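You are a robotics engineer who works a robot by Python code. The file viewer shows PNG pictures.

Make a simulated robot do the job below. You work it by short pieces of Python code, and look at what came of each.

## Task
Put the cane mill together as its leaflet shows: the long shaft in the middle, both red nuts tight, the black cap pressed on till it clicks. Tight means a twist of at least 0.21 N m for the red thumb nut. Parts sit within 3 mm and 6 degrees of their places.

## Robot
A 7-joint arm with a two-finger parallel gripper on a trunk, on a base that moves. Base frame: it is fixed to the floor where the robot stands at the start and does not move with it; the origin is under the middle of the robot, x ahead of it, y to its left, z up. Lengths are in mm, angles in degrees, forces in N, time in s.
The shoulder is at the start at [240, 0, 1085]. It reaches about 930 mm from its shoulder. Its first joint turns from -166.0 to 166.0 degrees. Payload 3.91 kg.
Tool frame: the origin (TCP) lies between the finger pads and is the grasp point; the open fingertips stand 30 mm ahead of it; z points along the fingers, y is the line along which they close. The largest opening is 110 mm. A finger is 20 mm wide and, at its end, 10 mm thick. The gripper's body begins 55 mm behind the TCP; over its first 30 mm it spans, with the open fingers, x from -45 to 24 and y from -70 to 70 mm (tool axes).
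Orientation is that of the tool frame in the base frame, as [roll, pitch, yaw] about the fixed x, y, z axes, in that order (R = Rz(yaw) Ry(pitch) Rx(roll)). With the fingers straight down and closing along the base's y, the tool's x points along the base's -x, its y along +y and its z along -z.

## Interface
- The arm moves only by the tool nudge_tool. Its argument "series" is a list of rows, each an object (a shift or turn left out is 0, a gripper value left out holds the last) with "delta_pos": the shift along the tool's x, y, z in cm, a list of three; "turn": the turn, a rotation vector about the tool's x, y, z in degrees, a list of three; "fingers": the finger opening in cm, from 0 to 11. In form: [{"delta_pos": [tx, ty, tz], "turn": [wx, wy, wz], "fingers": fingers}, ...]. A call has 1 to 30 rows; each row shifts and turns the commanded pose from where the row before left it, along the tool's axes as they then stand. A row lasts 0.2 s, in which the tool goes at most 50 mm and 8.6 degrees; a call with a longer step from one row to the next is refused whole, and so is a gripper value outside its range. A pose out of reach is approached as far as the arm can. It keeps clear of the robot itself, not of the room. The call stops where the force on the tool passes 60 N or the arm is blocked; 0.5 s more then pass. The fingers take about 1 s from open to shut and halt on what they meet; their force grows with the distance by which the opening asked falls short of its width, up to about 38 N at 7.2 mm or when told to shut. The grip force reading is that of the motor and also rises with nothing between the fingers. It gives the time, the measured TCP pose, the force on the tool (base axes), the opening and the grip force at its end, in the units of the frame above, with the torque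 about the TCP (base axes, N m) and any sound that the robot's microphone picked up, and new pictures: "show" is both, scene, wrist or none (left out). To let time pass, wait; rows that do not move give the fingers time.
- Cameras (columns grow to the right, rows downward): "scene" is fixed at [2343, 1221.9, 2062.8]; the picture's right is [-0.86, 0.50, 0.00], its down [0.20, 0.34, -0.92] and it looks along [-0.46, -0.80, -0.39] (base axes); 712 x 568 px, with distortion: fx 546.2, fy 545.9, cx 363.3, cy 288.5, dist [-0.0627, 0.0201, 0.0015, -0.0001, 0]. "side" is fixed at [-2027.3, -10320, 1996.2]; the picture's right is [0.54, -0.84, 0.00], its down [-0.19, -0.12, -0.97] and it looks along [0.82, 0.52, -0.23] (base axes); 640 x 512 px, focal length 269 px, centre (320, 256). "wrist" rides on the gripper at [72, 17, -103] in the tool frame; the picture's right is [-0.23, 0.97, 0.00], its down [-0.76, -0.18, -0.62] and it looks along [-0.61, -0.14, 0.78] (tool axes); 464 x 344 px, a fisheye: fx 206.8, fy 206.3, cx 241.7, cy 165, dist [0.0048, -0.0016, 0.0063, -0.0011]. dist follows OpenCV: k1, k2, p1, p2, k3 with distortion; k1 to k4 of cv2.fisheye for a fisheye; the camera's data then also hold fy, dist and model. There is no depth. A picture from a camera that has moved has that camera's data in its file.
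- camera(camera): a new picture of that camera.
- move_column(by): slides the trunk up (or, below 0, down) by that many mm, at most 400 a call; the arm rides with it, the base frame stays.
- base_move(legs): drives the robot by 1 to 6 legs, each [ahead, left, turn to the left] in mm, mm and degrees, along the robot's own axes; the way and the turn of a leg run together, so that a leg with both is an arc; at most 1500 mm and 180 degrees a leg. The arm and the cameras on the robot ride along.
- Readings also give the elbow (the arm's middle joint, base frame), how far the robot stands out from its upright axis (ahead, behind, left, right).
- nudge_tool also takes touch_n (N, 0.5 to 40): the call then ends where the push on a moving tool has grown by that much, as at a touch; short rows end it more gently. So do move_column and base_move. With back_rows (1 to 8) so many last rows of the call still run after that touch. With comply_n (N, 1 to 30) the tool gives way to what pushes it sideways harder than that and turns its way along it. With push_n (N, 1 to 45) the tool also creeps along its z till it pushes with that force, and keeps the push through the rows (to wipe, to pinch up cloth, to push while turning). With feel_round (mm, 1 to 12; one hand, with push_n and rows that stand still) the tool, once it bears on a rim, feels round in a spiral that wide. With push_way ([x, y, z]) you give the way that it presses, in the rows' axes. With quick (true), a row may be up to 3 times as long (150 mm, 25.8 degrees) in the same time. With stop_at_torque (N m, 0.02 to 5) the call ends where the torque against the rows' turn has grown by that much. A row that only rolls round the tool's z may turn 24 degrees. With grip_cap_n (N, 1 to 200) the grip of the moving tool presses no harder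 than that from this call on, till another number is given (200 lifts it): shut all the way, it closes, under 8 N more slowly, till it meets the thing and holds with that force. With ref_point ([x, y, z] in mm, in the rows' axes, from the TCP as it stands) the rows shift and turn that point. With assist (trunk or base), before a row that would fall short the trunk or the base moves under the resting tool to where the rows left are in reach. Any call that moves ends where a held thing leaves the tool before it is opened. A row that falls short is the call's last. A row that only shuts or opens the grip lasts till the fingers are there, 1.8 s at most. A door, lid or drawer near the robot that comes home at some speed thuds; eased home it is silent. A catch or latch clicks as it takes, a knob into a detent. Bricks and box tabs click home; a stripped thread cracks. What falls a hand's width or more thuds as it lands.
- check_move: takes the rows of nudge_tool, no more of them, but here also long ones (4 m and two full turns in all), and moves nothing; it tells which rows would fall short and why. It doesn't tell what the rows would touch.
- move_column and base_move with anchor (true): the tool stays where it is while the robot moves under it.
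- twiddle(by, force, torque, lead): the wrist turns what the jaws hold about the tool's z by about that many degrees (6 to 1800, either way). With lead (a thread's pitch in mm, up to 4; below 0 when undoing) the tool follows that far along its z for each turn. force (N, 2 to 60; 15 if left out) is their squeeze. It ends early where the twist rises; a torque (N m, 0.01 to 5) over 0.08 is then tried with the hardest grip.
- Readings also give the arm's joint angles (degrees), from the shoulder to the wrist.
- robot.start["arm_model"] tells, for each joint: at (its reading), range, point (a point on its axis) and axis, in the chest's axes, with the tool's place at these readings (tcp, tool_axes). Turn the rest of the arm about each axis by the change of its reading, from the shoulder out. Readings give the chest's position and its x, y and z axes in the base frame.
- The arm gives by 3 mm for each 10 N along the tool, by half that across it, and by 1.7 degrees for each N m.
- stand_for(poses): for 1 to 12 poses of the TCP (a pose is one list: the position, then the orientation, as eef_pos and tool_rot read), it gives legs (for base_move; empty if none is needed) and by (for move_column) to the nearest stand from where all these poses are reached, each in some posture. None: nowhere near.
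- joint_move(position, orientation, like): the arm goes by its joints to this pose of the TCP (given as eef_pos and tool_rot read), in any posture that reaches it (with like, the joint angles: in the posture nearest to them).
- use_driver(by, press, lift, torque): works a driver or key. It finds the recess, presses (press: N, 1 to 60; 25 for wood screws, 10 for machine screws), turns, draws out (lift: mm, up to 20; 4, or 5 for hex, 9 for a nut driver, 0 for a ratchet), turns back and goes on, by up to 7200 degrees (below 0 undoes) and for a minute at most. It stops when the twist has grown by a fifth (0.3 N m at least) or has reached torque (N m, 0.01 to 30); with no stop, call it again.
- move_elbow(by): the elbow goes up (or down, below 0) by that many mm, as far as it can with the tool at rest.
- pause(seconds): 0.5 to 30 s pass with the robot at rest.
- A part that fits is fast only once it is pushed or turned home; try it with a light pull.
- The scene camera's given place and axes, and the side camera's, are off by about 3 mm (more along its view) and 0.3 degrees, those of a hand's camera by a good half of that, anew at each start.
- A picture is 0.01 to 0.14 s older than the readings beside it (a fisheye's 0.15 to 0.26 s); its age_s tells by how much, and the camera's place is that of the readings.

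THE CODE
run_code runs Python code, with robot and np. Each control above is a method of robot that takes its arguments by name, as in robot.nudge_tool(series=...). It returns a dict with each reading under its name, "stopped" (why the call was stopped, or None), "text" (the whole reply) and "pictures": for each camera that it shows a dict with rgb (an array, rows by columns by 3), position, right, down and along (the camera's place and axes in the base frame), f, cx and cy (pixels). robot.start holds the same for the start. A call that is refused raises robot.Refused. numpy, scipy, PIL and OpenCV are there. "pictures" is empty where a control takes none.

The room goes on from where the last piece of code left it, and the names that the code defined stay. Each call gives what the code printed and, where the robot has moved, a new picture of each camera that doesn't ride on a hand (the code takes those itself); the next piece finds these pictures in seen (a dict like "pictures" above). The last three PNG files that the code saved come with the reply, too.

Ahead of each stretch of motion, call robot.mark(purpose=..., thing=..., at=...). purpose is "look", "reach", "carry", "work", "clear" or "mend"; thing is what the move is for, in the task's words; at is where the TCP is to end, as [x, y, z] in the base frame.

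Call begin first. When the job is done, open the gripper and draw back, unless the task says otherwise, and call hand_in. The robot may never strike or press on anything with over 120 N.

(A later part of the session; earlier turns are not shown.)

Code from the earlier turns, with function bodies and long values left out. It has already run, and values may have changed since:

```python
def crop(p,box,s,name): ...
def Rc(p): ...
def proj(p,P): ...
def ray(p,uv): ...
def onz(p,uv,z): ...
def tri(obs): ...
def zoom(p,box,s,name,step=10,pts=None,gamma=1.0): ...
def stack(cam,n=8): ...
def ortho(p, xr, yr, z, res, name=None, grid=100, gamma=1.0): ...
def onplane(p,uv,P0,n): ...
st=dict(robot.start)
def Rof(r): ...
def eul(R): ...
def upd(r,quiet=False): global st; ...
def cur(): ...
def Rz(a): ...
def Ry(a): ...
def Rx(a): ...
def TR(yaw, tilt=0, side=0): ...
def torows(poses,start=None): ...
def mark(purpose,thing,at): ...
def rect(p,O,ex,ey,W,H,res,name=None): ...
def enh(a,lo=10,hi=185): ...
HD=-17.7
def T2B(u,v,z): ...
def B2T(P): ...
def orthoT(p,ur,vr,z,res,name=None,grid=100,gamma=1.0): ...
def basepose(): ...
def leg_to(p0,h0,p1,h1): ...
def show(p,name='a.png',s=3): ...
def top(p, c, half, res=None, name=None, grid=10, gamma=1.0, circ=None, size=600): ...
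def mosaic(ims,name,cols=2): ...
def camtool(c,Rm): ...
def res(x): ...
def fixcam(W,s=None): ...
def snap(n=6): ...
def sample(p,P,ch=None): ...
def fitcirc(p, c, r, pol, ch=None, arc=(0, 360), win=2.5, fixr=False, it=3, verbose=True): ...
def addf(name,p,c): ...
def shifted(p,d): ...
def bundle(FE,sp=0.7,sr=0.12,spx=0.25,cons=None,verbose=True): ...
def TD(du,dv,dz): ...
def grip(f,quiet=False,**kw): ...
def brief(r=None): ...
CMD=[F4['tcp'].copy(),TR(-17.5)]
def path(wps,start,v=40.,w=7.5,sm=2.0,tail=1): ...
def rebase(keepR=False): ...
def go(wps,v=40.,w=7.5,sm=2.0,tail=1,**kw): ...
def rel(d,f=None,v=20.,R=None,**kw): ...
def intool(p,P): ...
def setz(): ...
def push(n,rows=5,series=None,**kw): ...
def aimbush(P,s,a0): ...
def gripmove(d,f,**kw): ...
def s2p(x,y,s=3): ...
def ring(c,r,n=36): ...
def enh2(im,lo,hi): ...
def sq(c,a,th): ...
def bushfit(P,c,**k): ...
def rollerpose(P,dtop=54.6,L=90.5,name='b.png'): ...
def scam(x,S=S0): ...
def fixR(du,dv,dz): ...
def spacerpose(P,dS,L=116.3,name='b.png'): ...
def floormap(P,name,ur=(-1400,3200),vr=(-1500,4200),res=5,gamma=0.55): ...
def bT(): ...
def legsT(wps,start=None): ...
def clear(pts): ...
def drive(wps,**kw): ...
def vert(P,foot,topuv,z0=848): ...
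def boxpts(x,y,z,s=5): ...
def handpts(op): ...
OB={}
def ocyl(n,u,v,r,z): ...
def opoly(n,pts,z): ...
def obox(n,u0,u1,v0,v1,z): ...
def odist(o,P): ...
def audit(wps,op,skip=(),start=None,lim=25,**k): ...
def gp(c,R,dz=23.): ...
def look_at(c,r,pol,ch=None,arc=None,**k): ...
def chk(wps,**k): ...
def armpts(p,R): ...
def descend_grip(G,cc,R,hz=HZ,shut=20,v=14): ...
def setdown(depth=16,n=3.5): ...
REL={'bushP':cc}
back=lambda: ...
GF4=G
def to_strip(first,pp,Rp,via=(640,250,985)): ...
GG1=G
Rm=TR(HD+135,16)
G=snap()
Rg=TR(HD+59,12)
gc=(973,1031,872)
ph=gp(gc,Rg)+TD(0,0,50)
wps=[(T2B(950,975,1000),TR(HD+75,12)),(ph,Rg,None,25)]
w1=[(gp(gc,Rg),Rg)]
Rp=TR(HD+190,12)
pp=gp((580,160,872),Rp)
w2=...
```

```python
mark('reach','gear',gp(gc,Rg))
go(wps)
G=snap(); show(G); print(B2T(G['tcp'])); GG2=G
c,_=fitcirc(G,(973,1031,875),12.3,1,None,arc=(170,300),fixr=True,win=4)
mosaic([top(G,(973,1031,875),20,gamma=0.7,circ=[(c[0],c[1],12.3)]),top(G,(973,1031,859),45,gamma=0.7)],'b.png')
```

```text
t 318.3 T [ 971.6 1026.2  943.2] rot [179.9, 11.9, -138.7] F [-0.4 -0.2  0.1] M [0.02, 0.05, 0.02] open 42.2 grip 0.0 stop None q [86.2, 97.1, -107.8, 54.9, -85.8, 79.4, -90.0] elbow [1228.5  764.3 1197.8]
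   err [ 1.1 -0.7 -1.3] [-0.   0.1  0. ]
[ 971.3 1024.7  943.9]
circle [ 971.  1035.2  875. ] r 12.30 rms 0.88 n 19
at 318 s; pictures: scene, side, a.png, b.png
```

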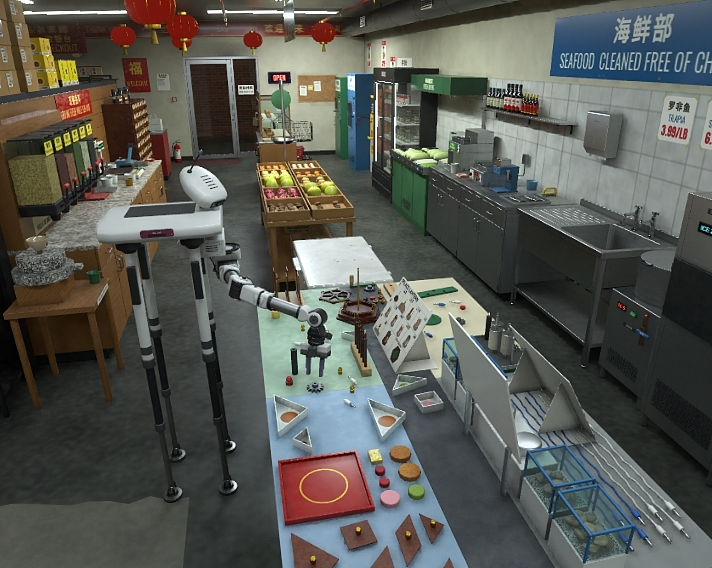

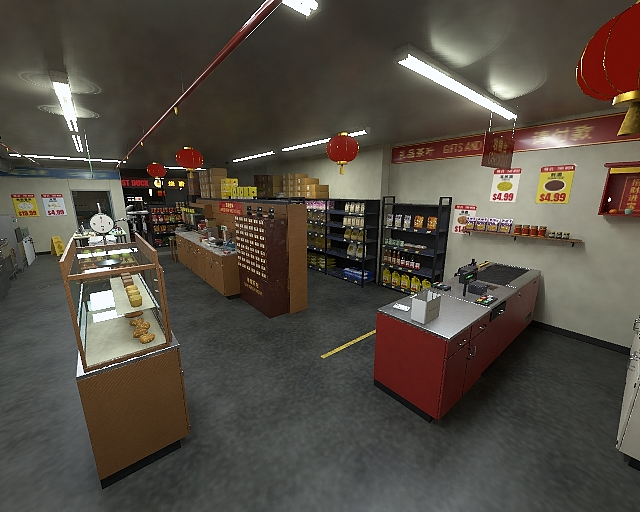

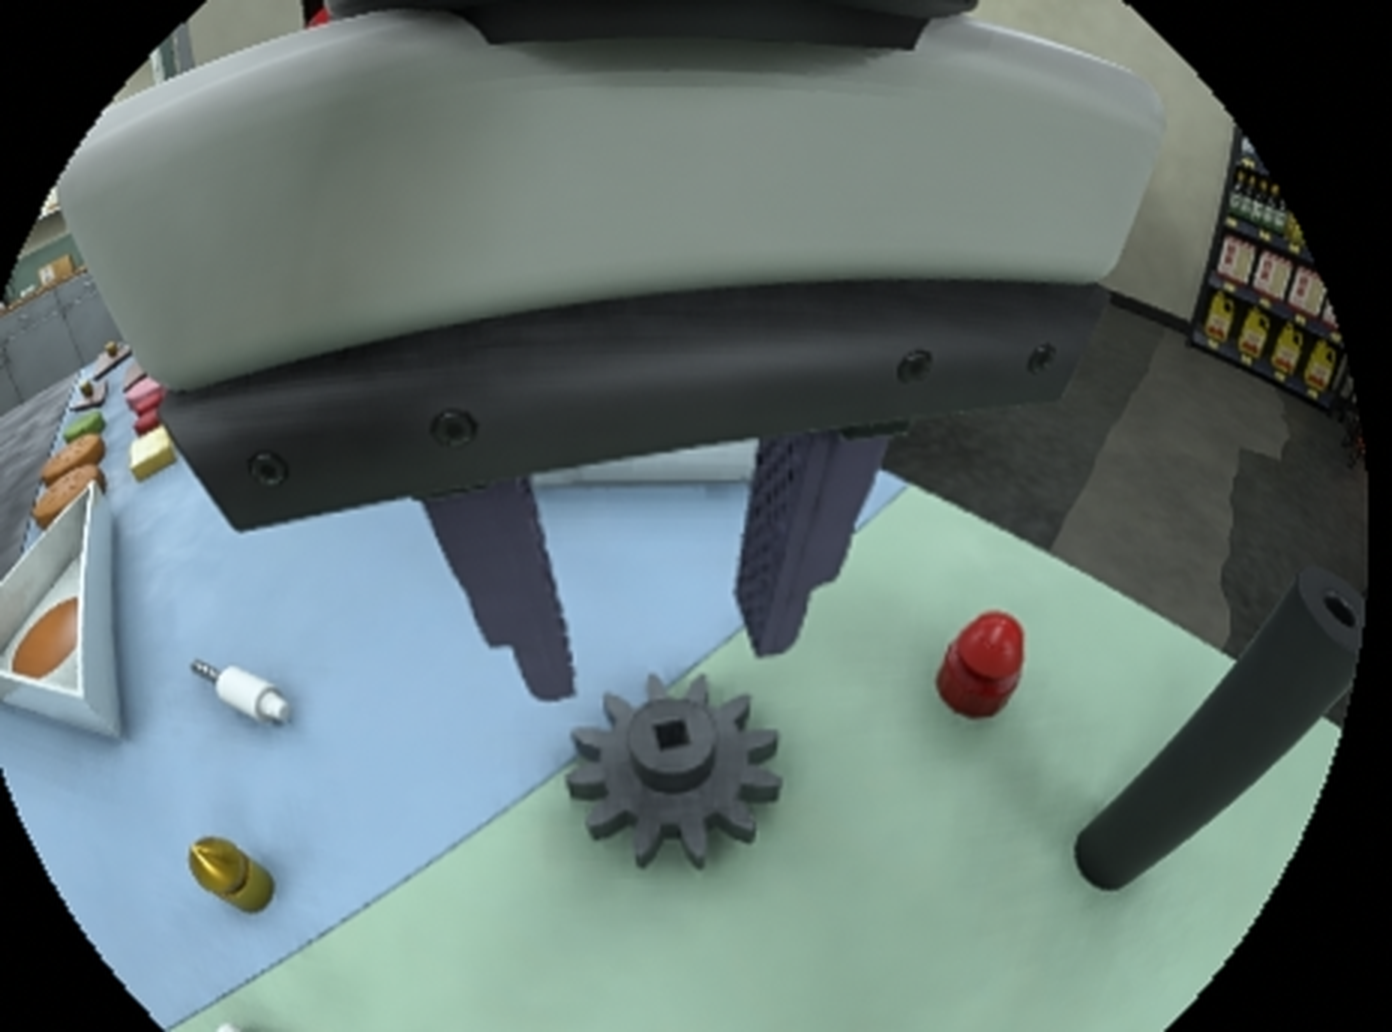

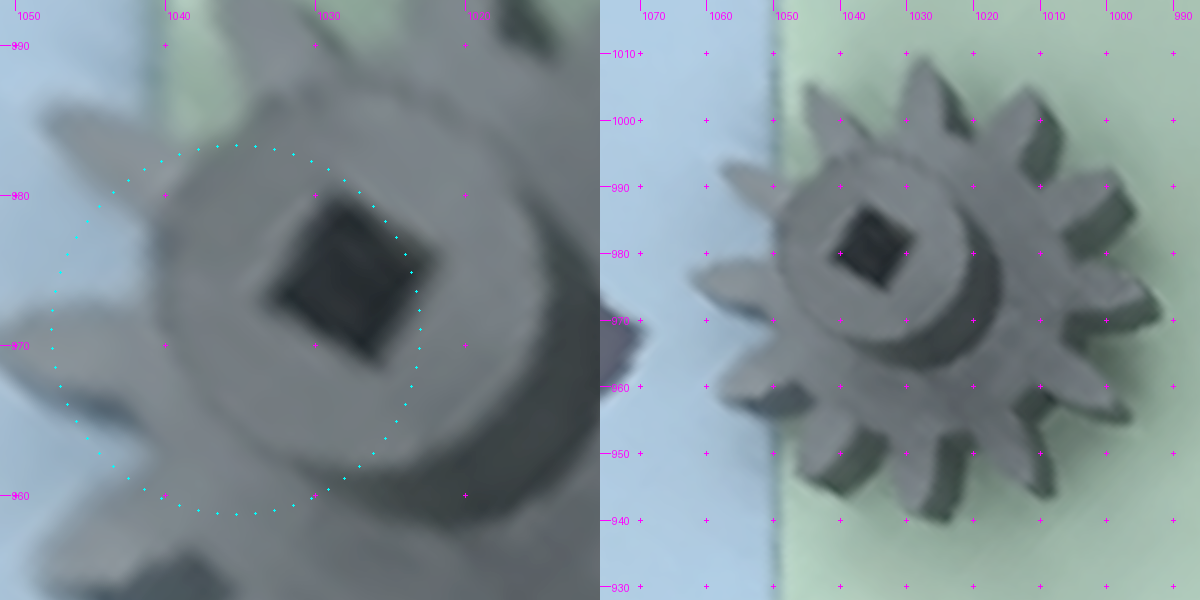

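```python
G=descend_grip(G,(975,1027.8),Rg,hz=872,shut=15)
GG2b=G
zc=B2T(G['tcp']+G['R']@np.array([0,0,23.])); print(zc); show(G,'b.png')
if 21<st['opening']<28:
    del OB['gear2'], OB['gear2 hub']
    CMD[0]=G['tcp'].copy()
    pp=gp((583,160,zc[2]),Rp)
    w2=[(CMD[0]+TD(0,0,45),None,None,25),(T2B(945,900,1030),TR(HD+80,12)),(T2B(915,600,1030),TR(HD+140,12)),(T2B(820,320,1010),TR(HD+185,12)),(T2B(690,205,990),Rp),(pp+TD(5,3,55),Rp),(pp+[0,0,9],Rp,None,16)]
    audit(w2,24,v=44); chk(w2,v=44)
    print(len(path(w2,CMD,v=44,w=8.2)))
    mark('carry','gear',pp)
    go(w2,v=44,w=8.2,tail=0)
    G=snap(); show(G); print(B2T(G['tcp']))
```

```text
t 319.8 T [ 972.4 1024.6  892.8] rot [180.0, 12.0, -138.7] F [-0.4  0.4  0.7] M [0.0, -0.01, 0.01] open 42.2 grip 0.0 stop None q [85.7, 93.3, -109.8, 54.2, -87.7, 75.8, -89.2] elbow [1228.5  766.4 1170.6]
   err [-0.1  0.9 -1.7] [0. 0. 0.]
grip 22.8 [ 972.3 1023.4  893.6] [0.6, -0.6, -0.7]
[ 974.7 1027.5  871. ]
rows 33 max stretch 708 {}
in reach
32
t 327.9 T [584.4 163.2 905.3] rot [-179.9, 12.4, -7.9] F [-1.1  0.2 -2.4] M [0.0, -0.03, 0.0] open 22.7 grip 37.3 stop None q [-2.2, 87.9, -99.6, 34.5, -89.3, 72.0, -151.4] elbow [ 937.6  358.8 1144.4]
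   err [-3.3  2.4  2.8] [ 0.   0.4 -0.2]
[584.8 163.3 905.7]
at 328 s; pictures: scene, side, b.png, a.png
```

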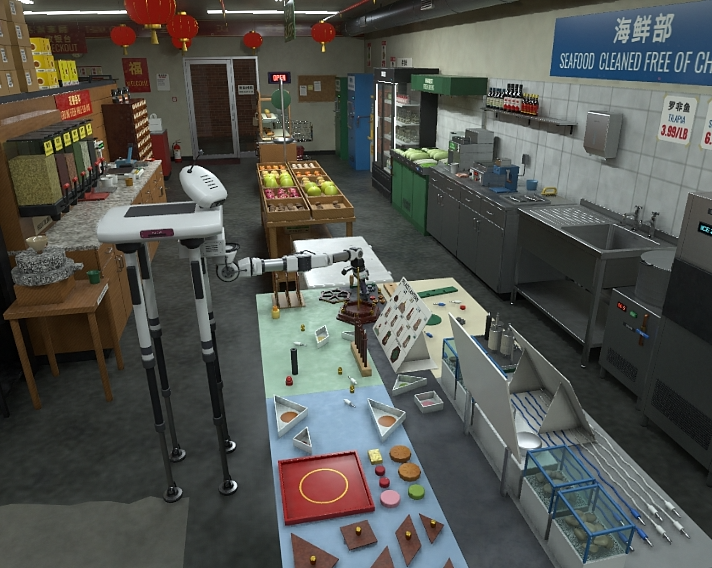

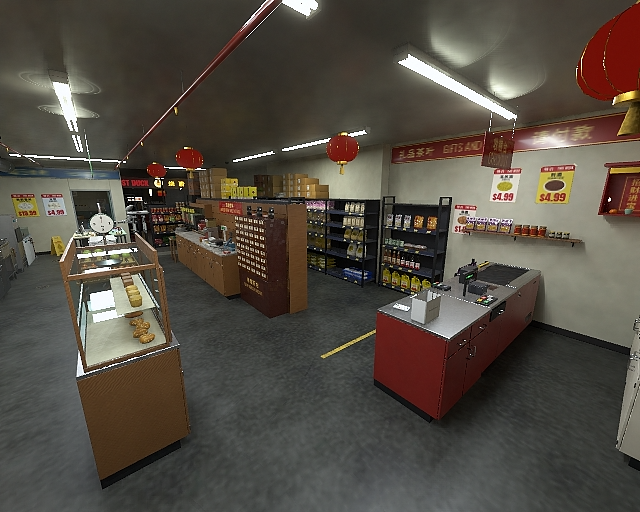

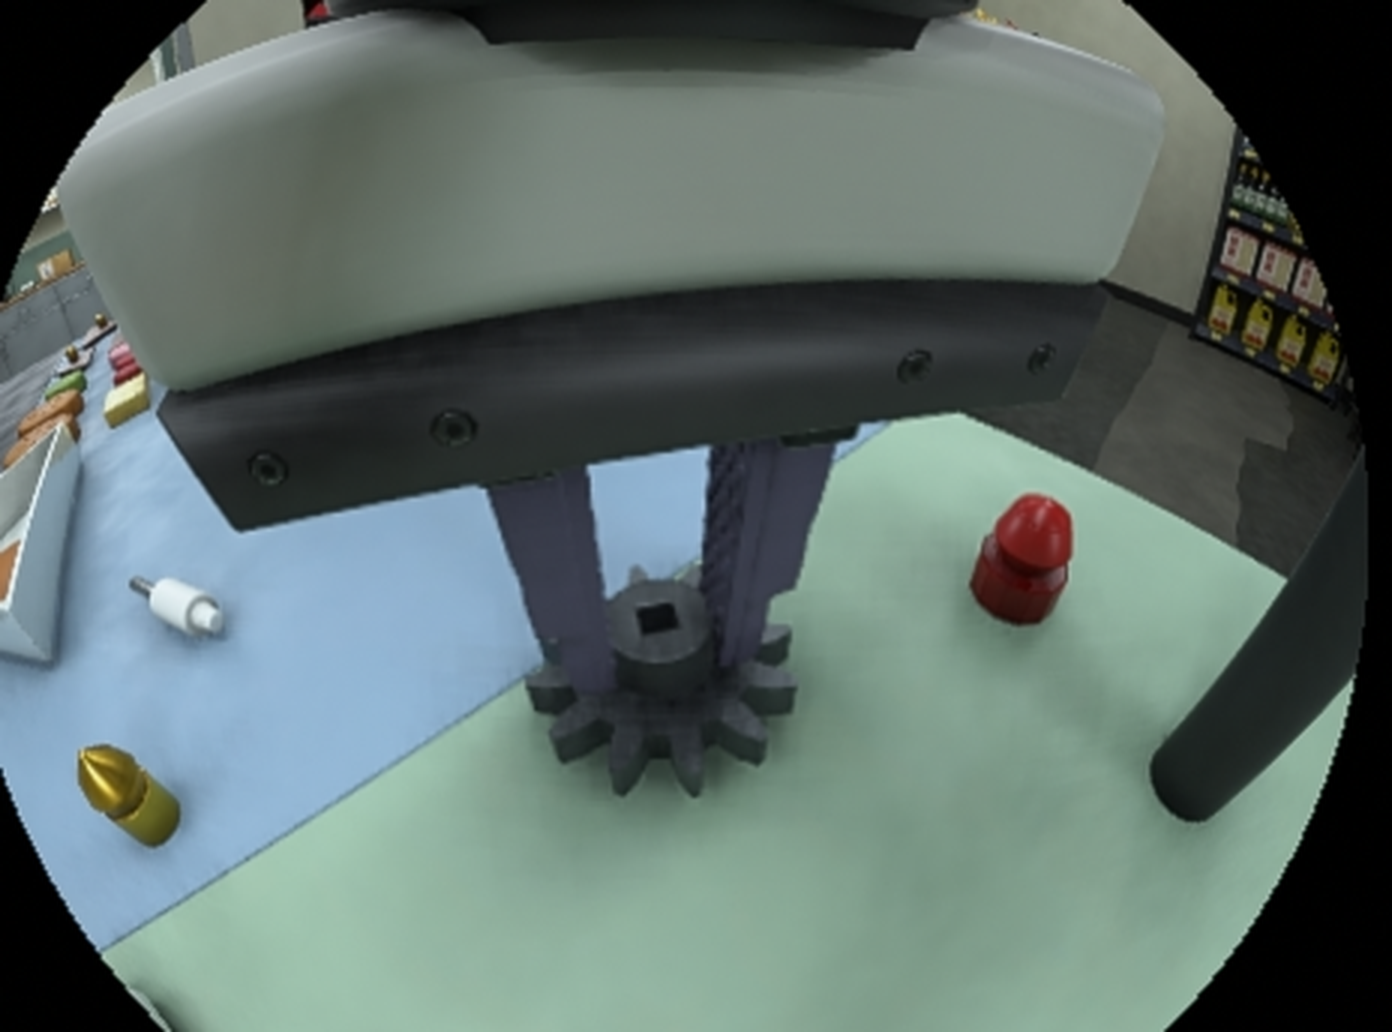

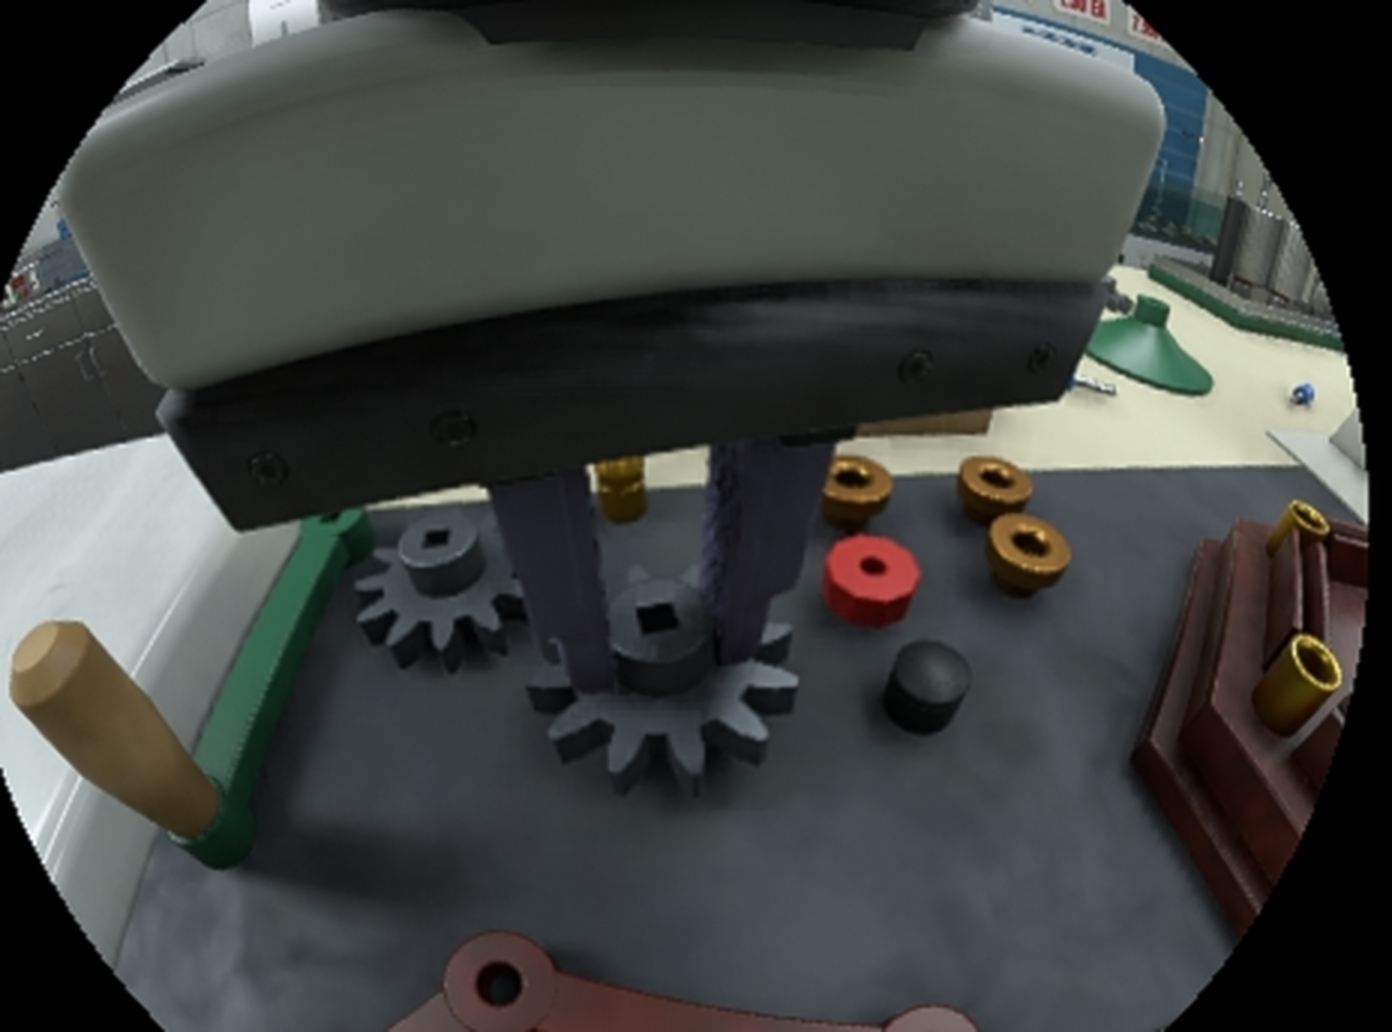

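```python
r=go([(CMD[0]+TD(0,-3,-6),None,None,3.5),(CMD[0]+TD(0,-3,-20),None,None,3)],sm=0,tail=1,touch_n=5)
G=snap(); print(B2T(G['tcp']))
if st['stopped']:
    CMD[0]=G['tcp'].copy()
    mark('clear','gear',T2B(690,205,1000))
    grip(38,quiet=True); brief()
    G=snap(); show(G); GG2d=G
    cc=B2T(G['tcp']+G['R']@intool(GG2b,T2B(975,1027.8,875))); print(cc)
    mosaic([top(G,(cc[0],cc[1],875),45,gamma=0.6),top(G,(cc[0],cc[1],859),45,gamma=0.6)],'b.png')
```

```text
>> stopped in row 6: the force on the tool changed by as much as was asked; the commanded pose now lies on the row's line, as far along as the tool got
STOPPED stopped in row 6: the force on the tool changed by as much as was asked; the commanded pose now lies on the row's line, as far along as the tool got
t 329.7 T [585.7 160.3 894.8] rot [180.0, 12.4, -7.9] F [-0.5  0.2  1.6] M [-0.07, -0.07, 0.03] open 22.7 grip 37.8 stop stopped in row 6: the force on the tool changed by as much as was asked; the commanded pose now lies on the row's line, as far along as the tool got q [-2.8, 87.0, -99.7, 33.6, -89.4, 71.3, -151.5] elbow [ 935.2  353.2 1139.7]
   err [-2.   2.4 12.3] [-0.1  0.4 -0.2]
[586.2 159.9 894.5]
t 330.2 T [585.1 158.4 894.9] rot [180.0, 12.2, -7.9] F [-0.4  0.3  0.3] M [-0.03, 0.0, 0.02] open 37.8 grip 0.1 stop None q [-3.1, 86.9, -99.7, 33.1, -89.4, 71.3, -151.7] elbow [ 934.9  351.1 1140.8]
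[580.9 157.6 876.9]
at 330 s; pictures: scene, side, a.png, b.png
```

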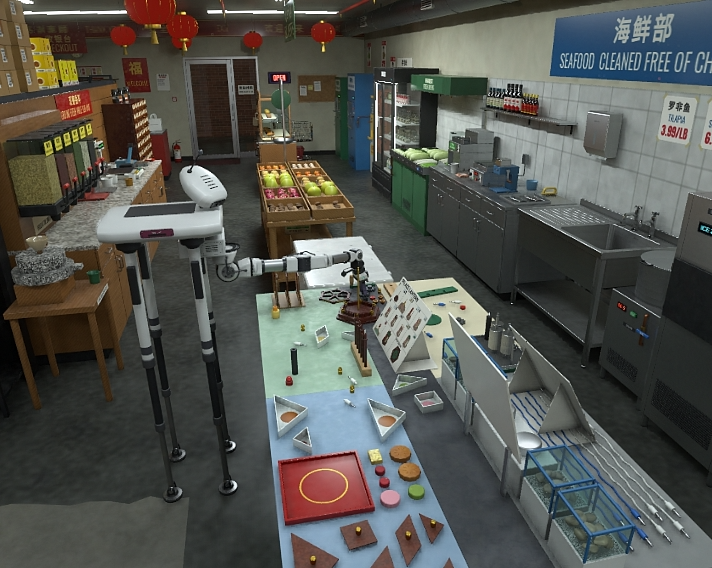

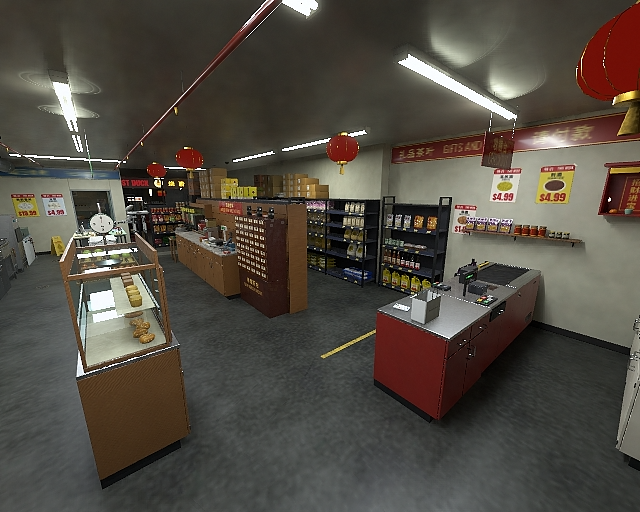

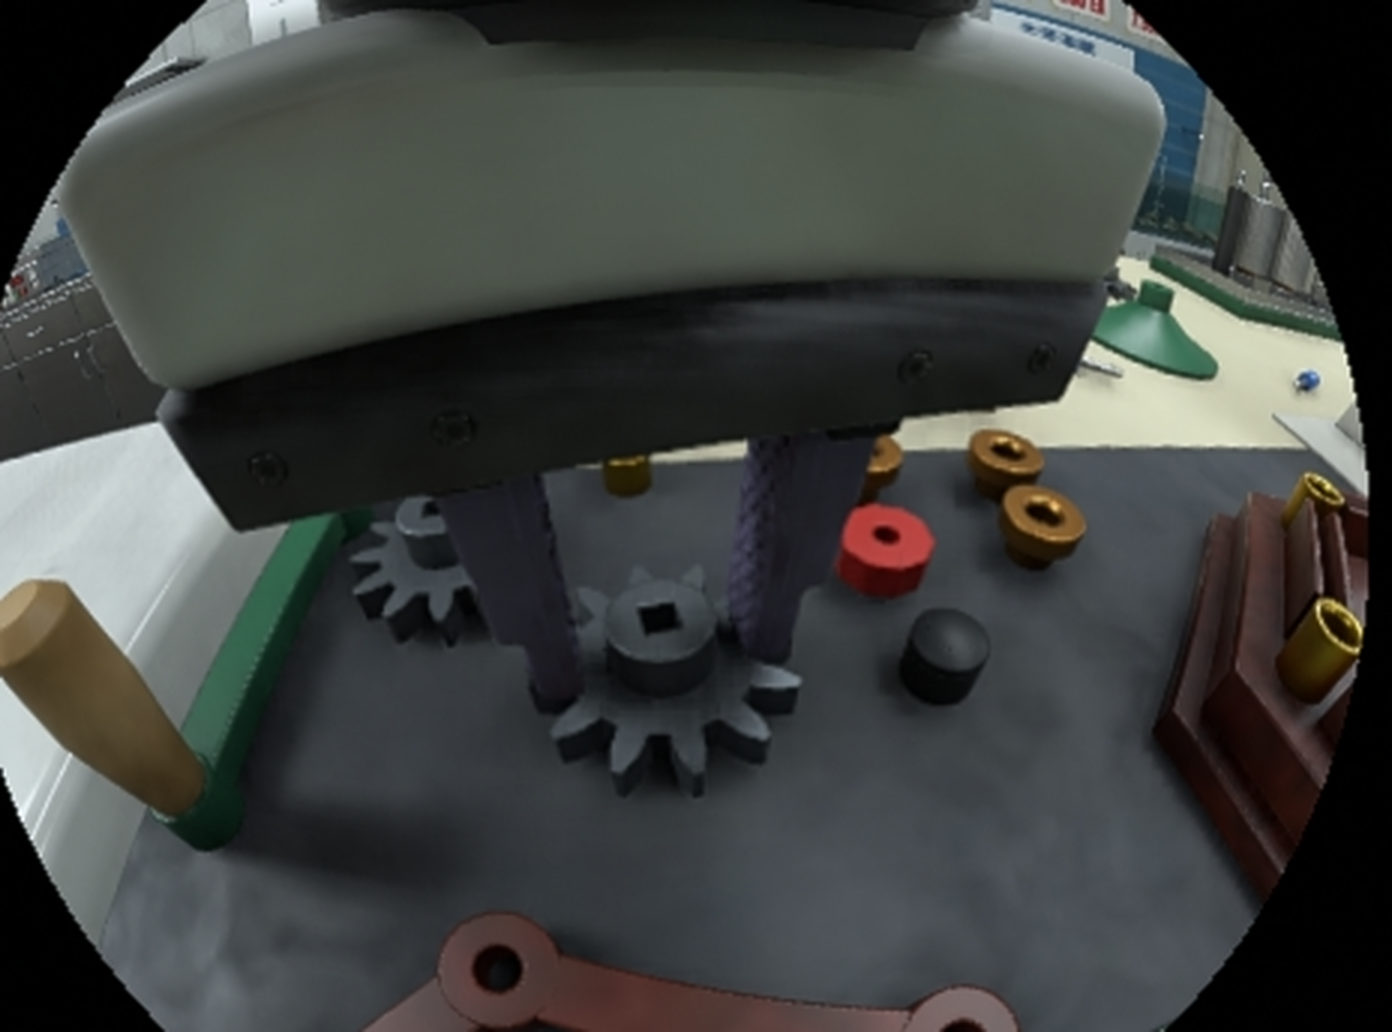

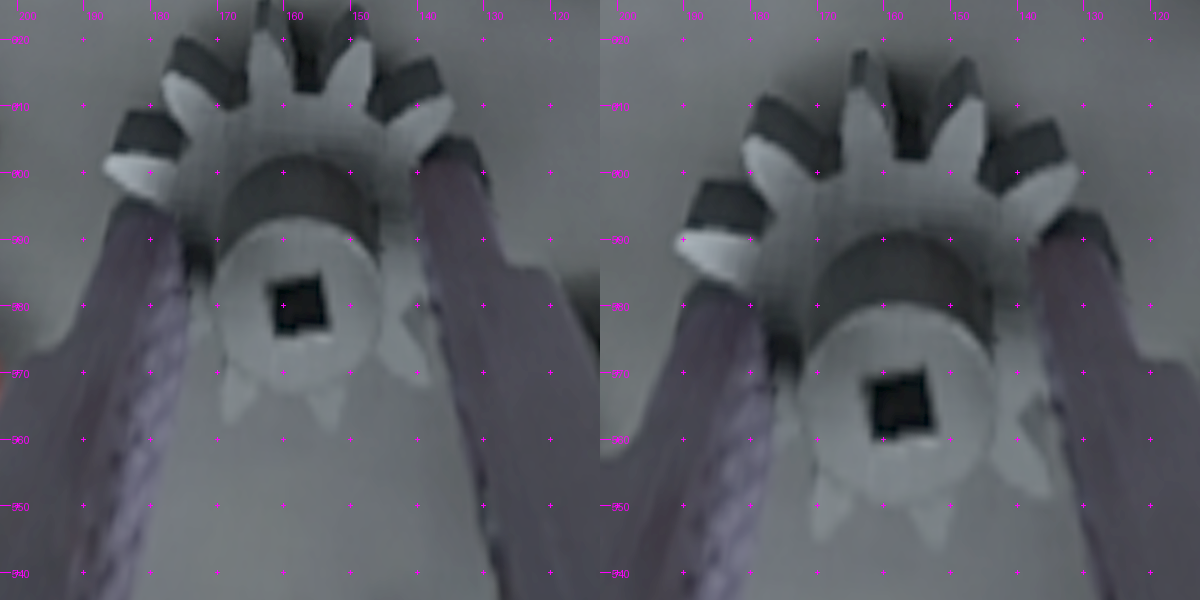

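```python
ocyl('gear2S',580,158,36,860); ocyl('gear2S hub',580,158,13,875); REL['gear2S']=np.array([580,158,875,10.])
CMD[0]=G['tcp'].copy()
Rs_=TR(HD+130,0)
ph=T2B(1040.6,898.4,1018)
wps=[(CMD[0]+TD(3,1,55),None,None,28),(T2B(690,205,1000),None),(T2B(820,320,1030),TR(HD+180,10)),(T2B(950,600,1050),TR(HD+150,4),44),(ph+TD(-15,-55,25),Rs_),(ph,Rs_,None,25)]
audit(wps,38); chk(wps+[(T2B(1040.6,898.4,968),Rs_)])
mark('reach','second spacer',T2B(1040.6,898.4,969))
go(wps)
G=snap(); show(G); print(B2T(G['tcp'])); GSP=G
c1,_=fitcirc(G,(1040.6,898.4,964.3),12.75,1,None,arc=(50,210),win=4,fixr=True)
c2,_=fitcirc(G,(1040.6,898.4,848),12.75,1,None,arc=(250,370),win=4,fixr=True)
c3,_=fitcirc(G,c1,4.9,1,None,win=2)
top(G,c1,22,name='b.png',circ=[(c1[0],c1[1],12.75)],gamma=0.6)
```

```text
rows 30 max stretch 710 {('gear2S', 'hand'): (11, 0), ('gear2S hub', 'hand'): (5, 0), ('spacer', 'hand'): (24, 28)}
in reach
t 336.5 T [1044.8  900.3 1015.2] rot [179.7, 0.1, -68.0] F [ 0.3  0.3 -0.5] M [-0.02, -0.01, -0.03] open 44.1 grip 0.0 stop None q [110.5, 99.2, -90.8, 92.2, -80.7, 88.5, -147.5] elbow [1381.1  754.1 1222.7]
   err [ 4.2  1.9 -2.8] [-0.1  0.3 -0.3]
[1045.4  899.8 1016.1]
circle [1041.1  896.5  964.3] r 12.75 rms 0.13 n 32
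circle [1041.7  896.3  848. ] r 12.75 rms 0.14 n 24
circle [1041.5  896.2  964.3] r 4.82 rms 0.51 n 72
at 337 s; pictures: scene, side, a.png, b.png
```

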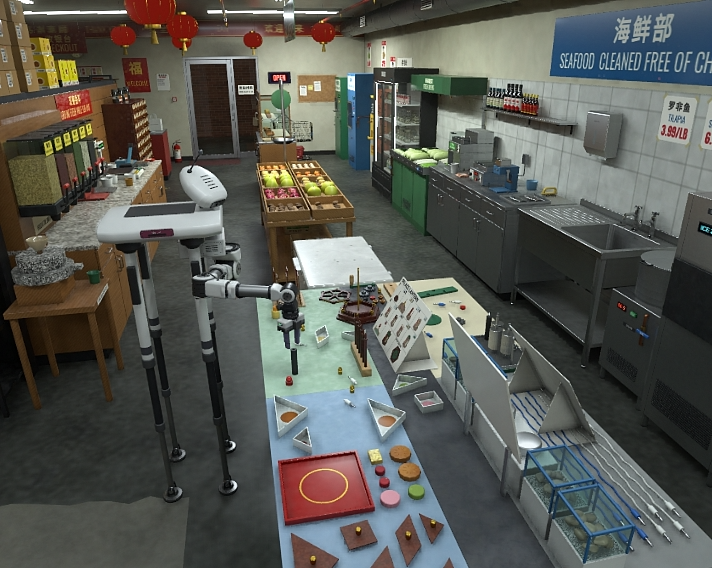

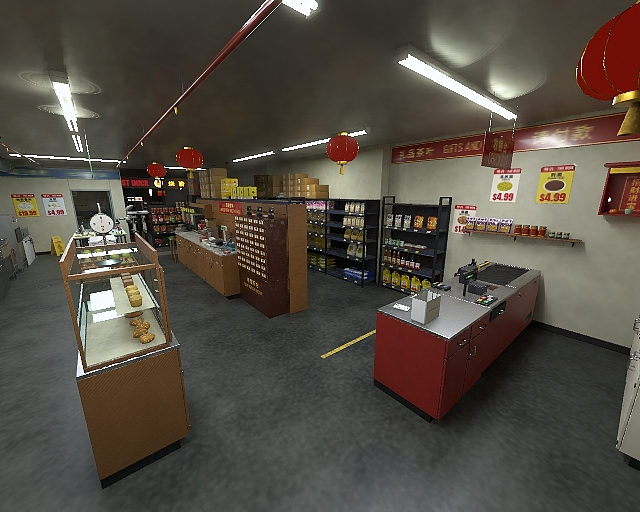

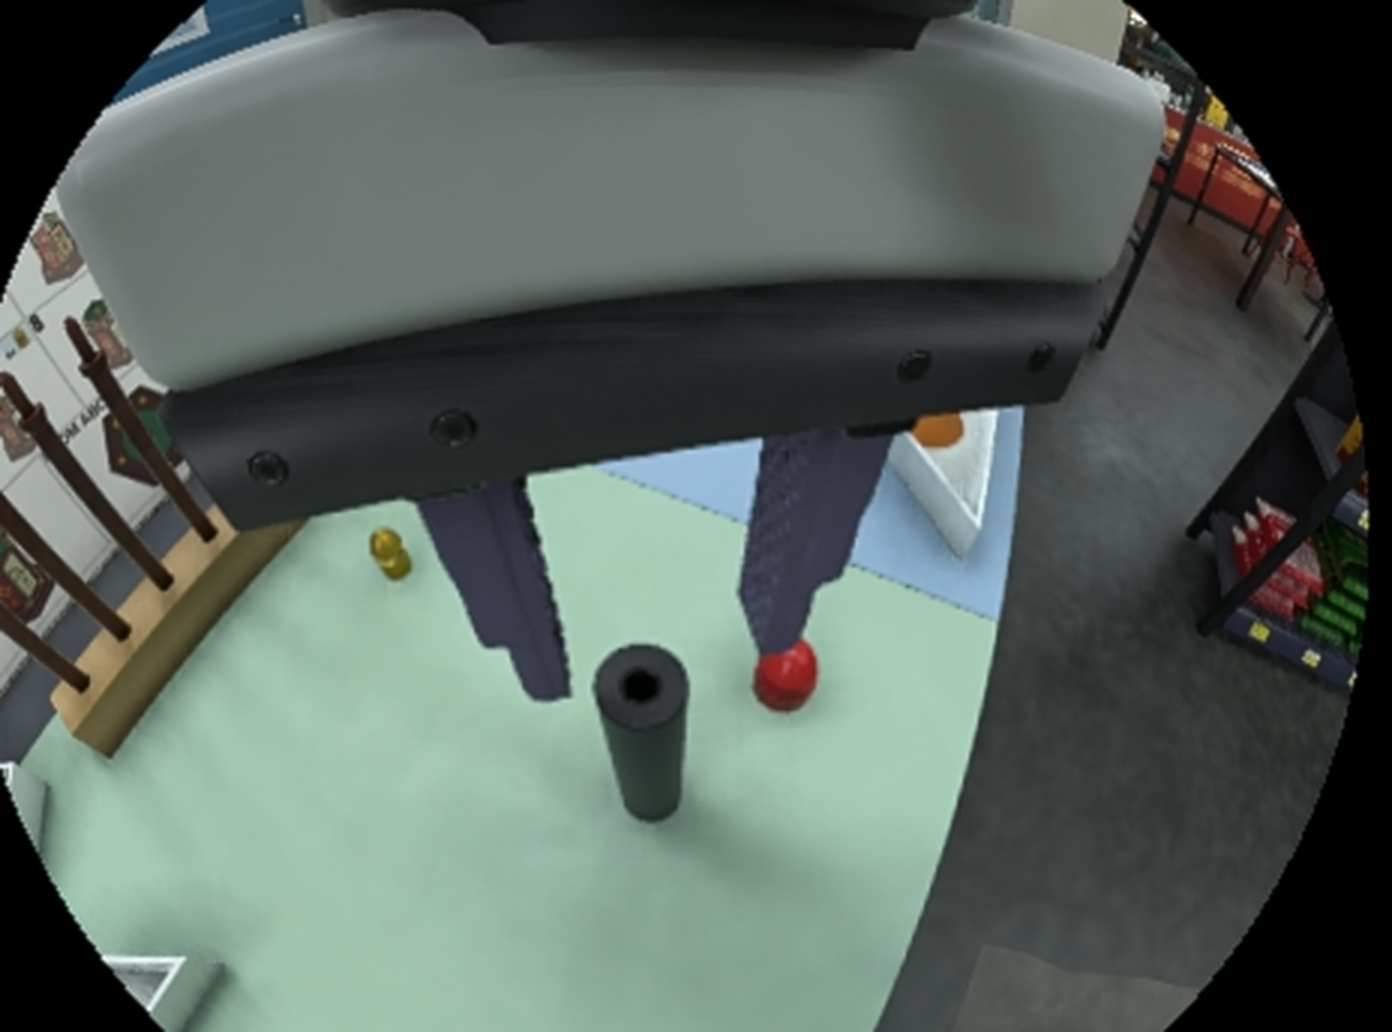

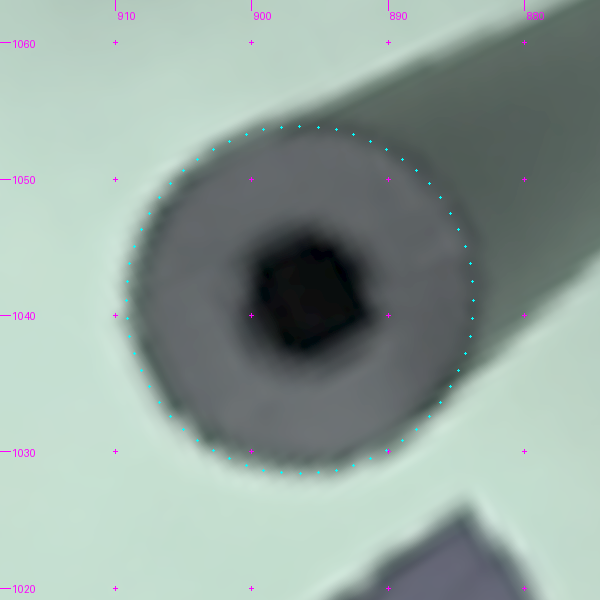

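```python
CMD[0]=G['tcp'].copy()
go([(T2B(1041.3,896.4,995),Rs_,None,15),(T2B(1041.3,896.4,969.5),Rs_,None,10)],tail=1)
G=snap(); show(G); print(B2T(G['tcp']))
c1,_=fitcirc(G,(1041.3,896.4,964.3),12.75,1,None,arc=(70,190),win=3,fixr=True)
c2,_=fitcirc(G,(1041.3,896.4,848),12.75,1,None,arc=(250,370),win=4,fixr=True)
c3,_=fitcirc(G,c1,4.9,1,None,win=2)
print(intool(G,T2B(*c1)),intool(G,T2B(*c2)))
```

```text
t 338.3 T [1037.9  896.2  968.4] rot [179.7, 0.1, -68.0] F [ 0.5 -0.  -0.7] M [0.02, 0.0, 0.0] open 44.1 grip 0.0 stop None q [109.6, 95.9, -94.4, 93.1, -84.2, 84.9, -146.1] elbow [1373.9  762.2 1200.4]
   err [-3.4 -0.2 -1.1] [-0.1  0.3 -0.3]
[1039.   895.3  968.3]
circle [1042.5  896.1  964.3] r 12.75 rms 0.13 n 24
circle [1042.8  895.9  848. ] r 12.75 rms 0.11 n 24
circle [1042.5  895.4  964.3] r 4.64 rms 0.39 n 72
[ 1.6 -3.1  4. ] [  2.2  -3.8 120.3]
at 338 s; pictures: scene, side, a.png
```

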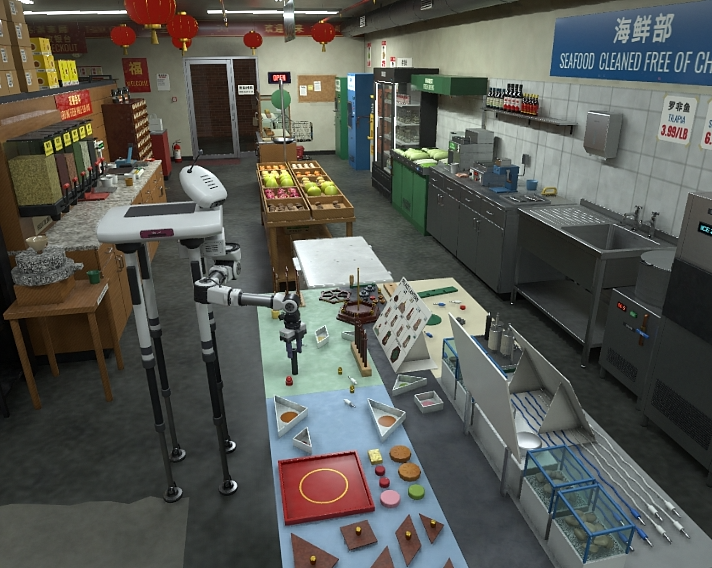

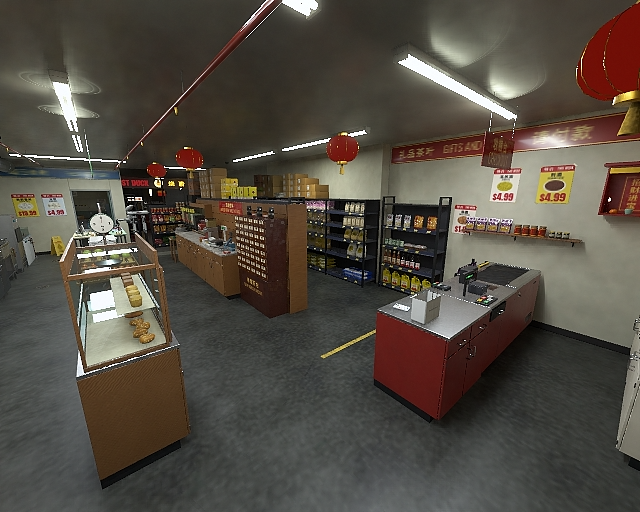

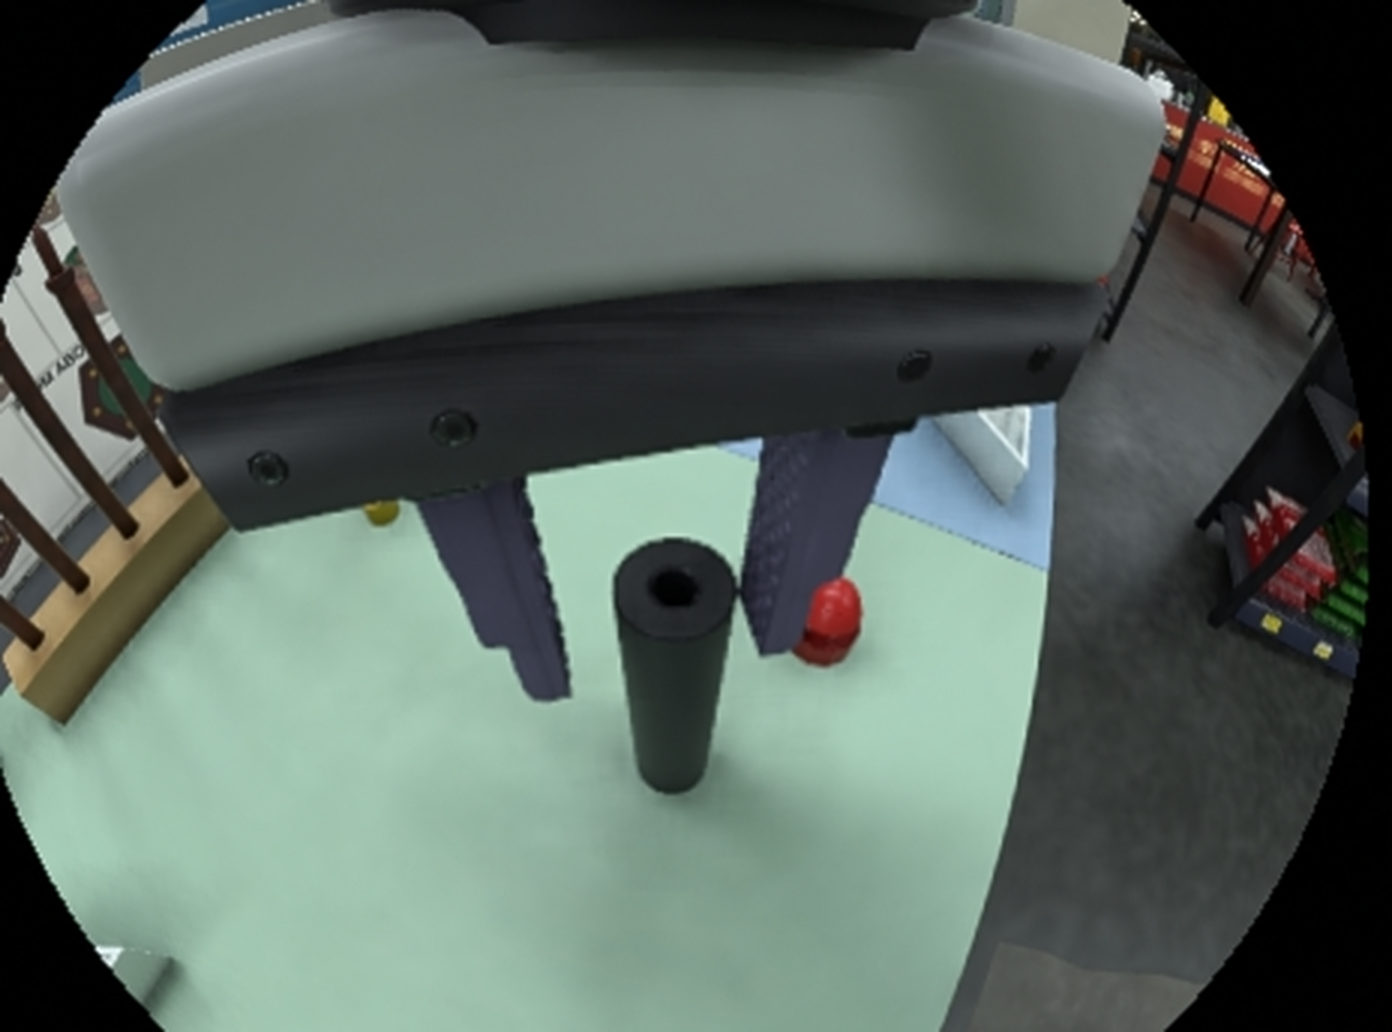

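```python
gripmove((3.2,0.4,0),15)
G=snap(); show(G); print(B2T(G['tcp'])); GSP2=G
ct,cb=spacerpose(G,B2T(G['tcp'])[2]-848)
```

```text
t 339.3 T [1041.8  894.8  968.6] rot [179.8, 0.2, -68.0] F [-0.6  0.   0.1] M [0.04, -0.02, -0.01] open 24.9 grip 37.1 stop None q [110.2, 95.9, -94.4, 93.6, -84.3, 84.9, -146.2] elbow [1376.2  761.2 1197.8]
[1042.3  894.8  969.2]
spacer top [1041.2  896.6  964.3] in tool [-2.1 -0.3  4.9] bottom [1041.5  895.9  848. ] in tool [ -1.   -0.5 121.2]
at 339 s; pictures: scene, side, a.png
```

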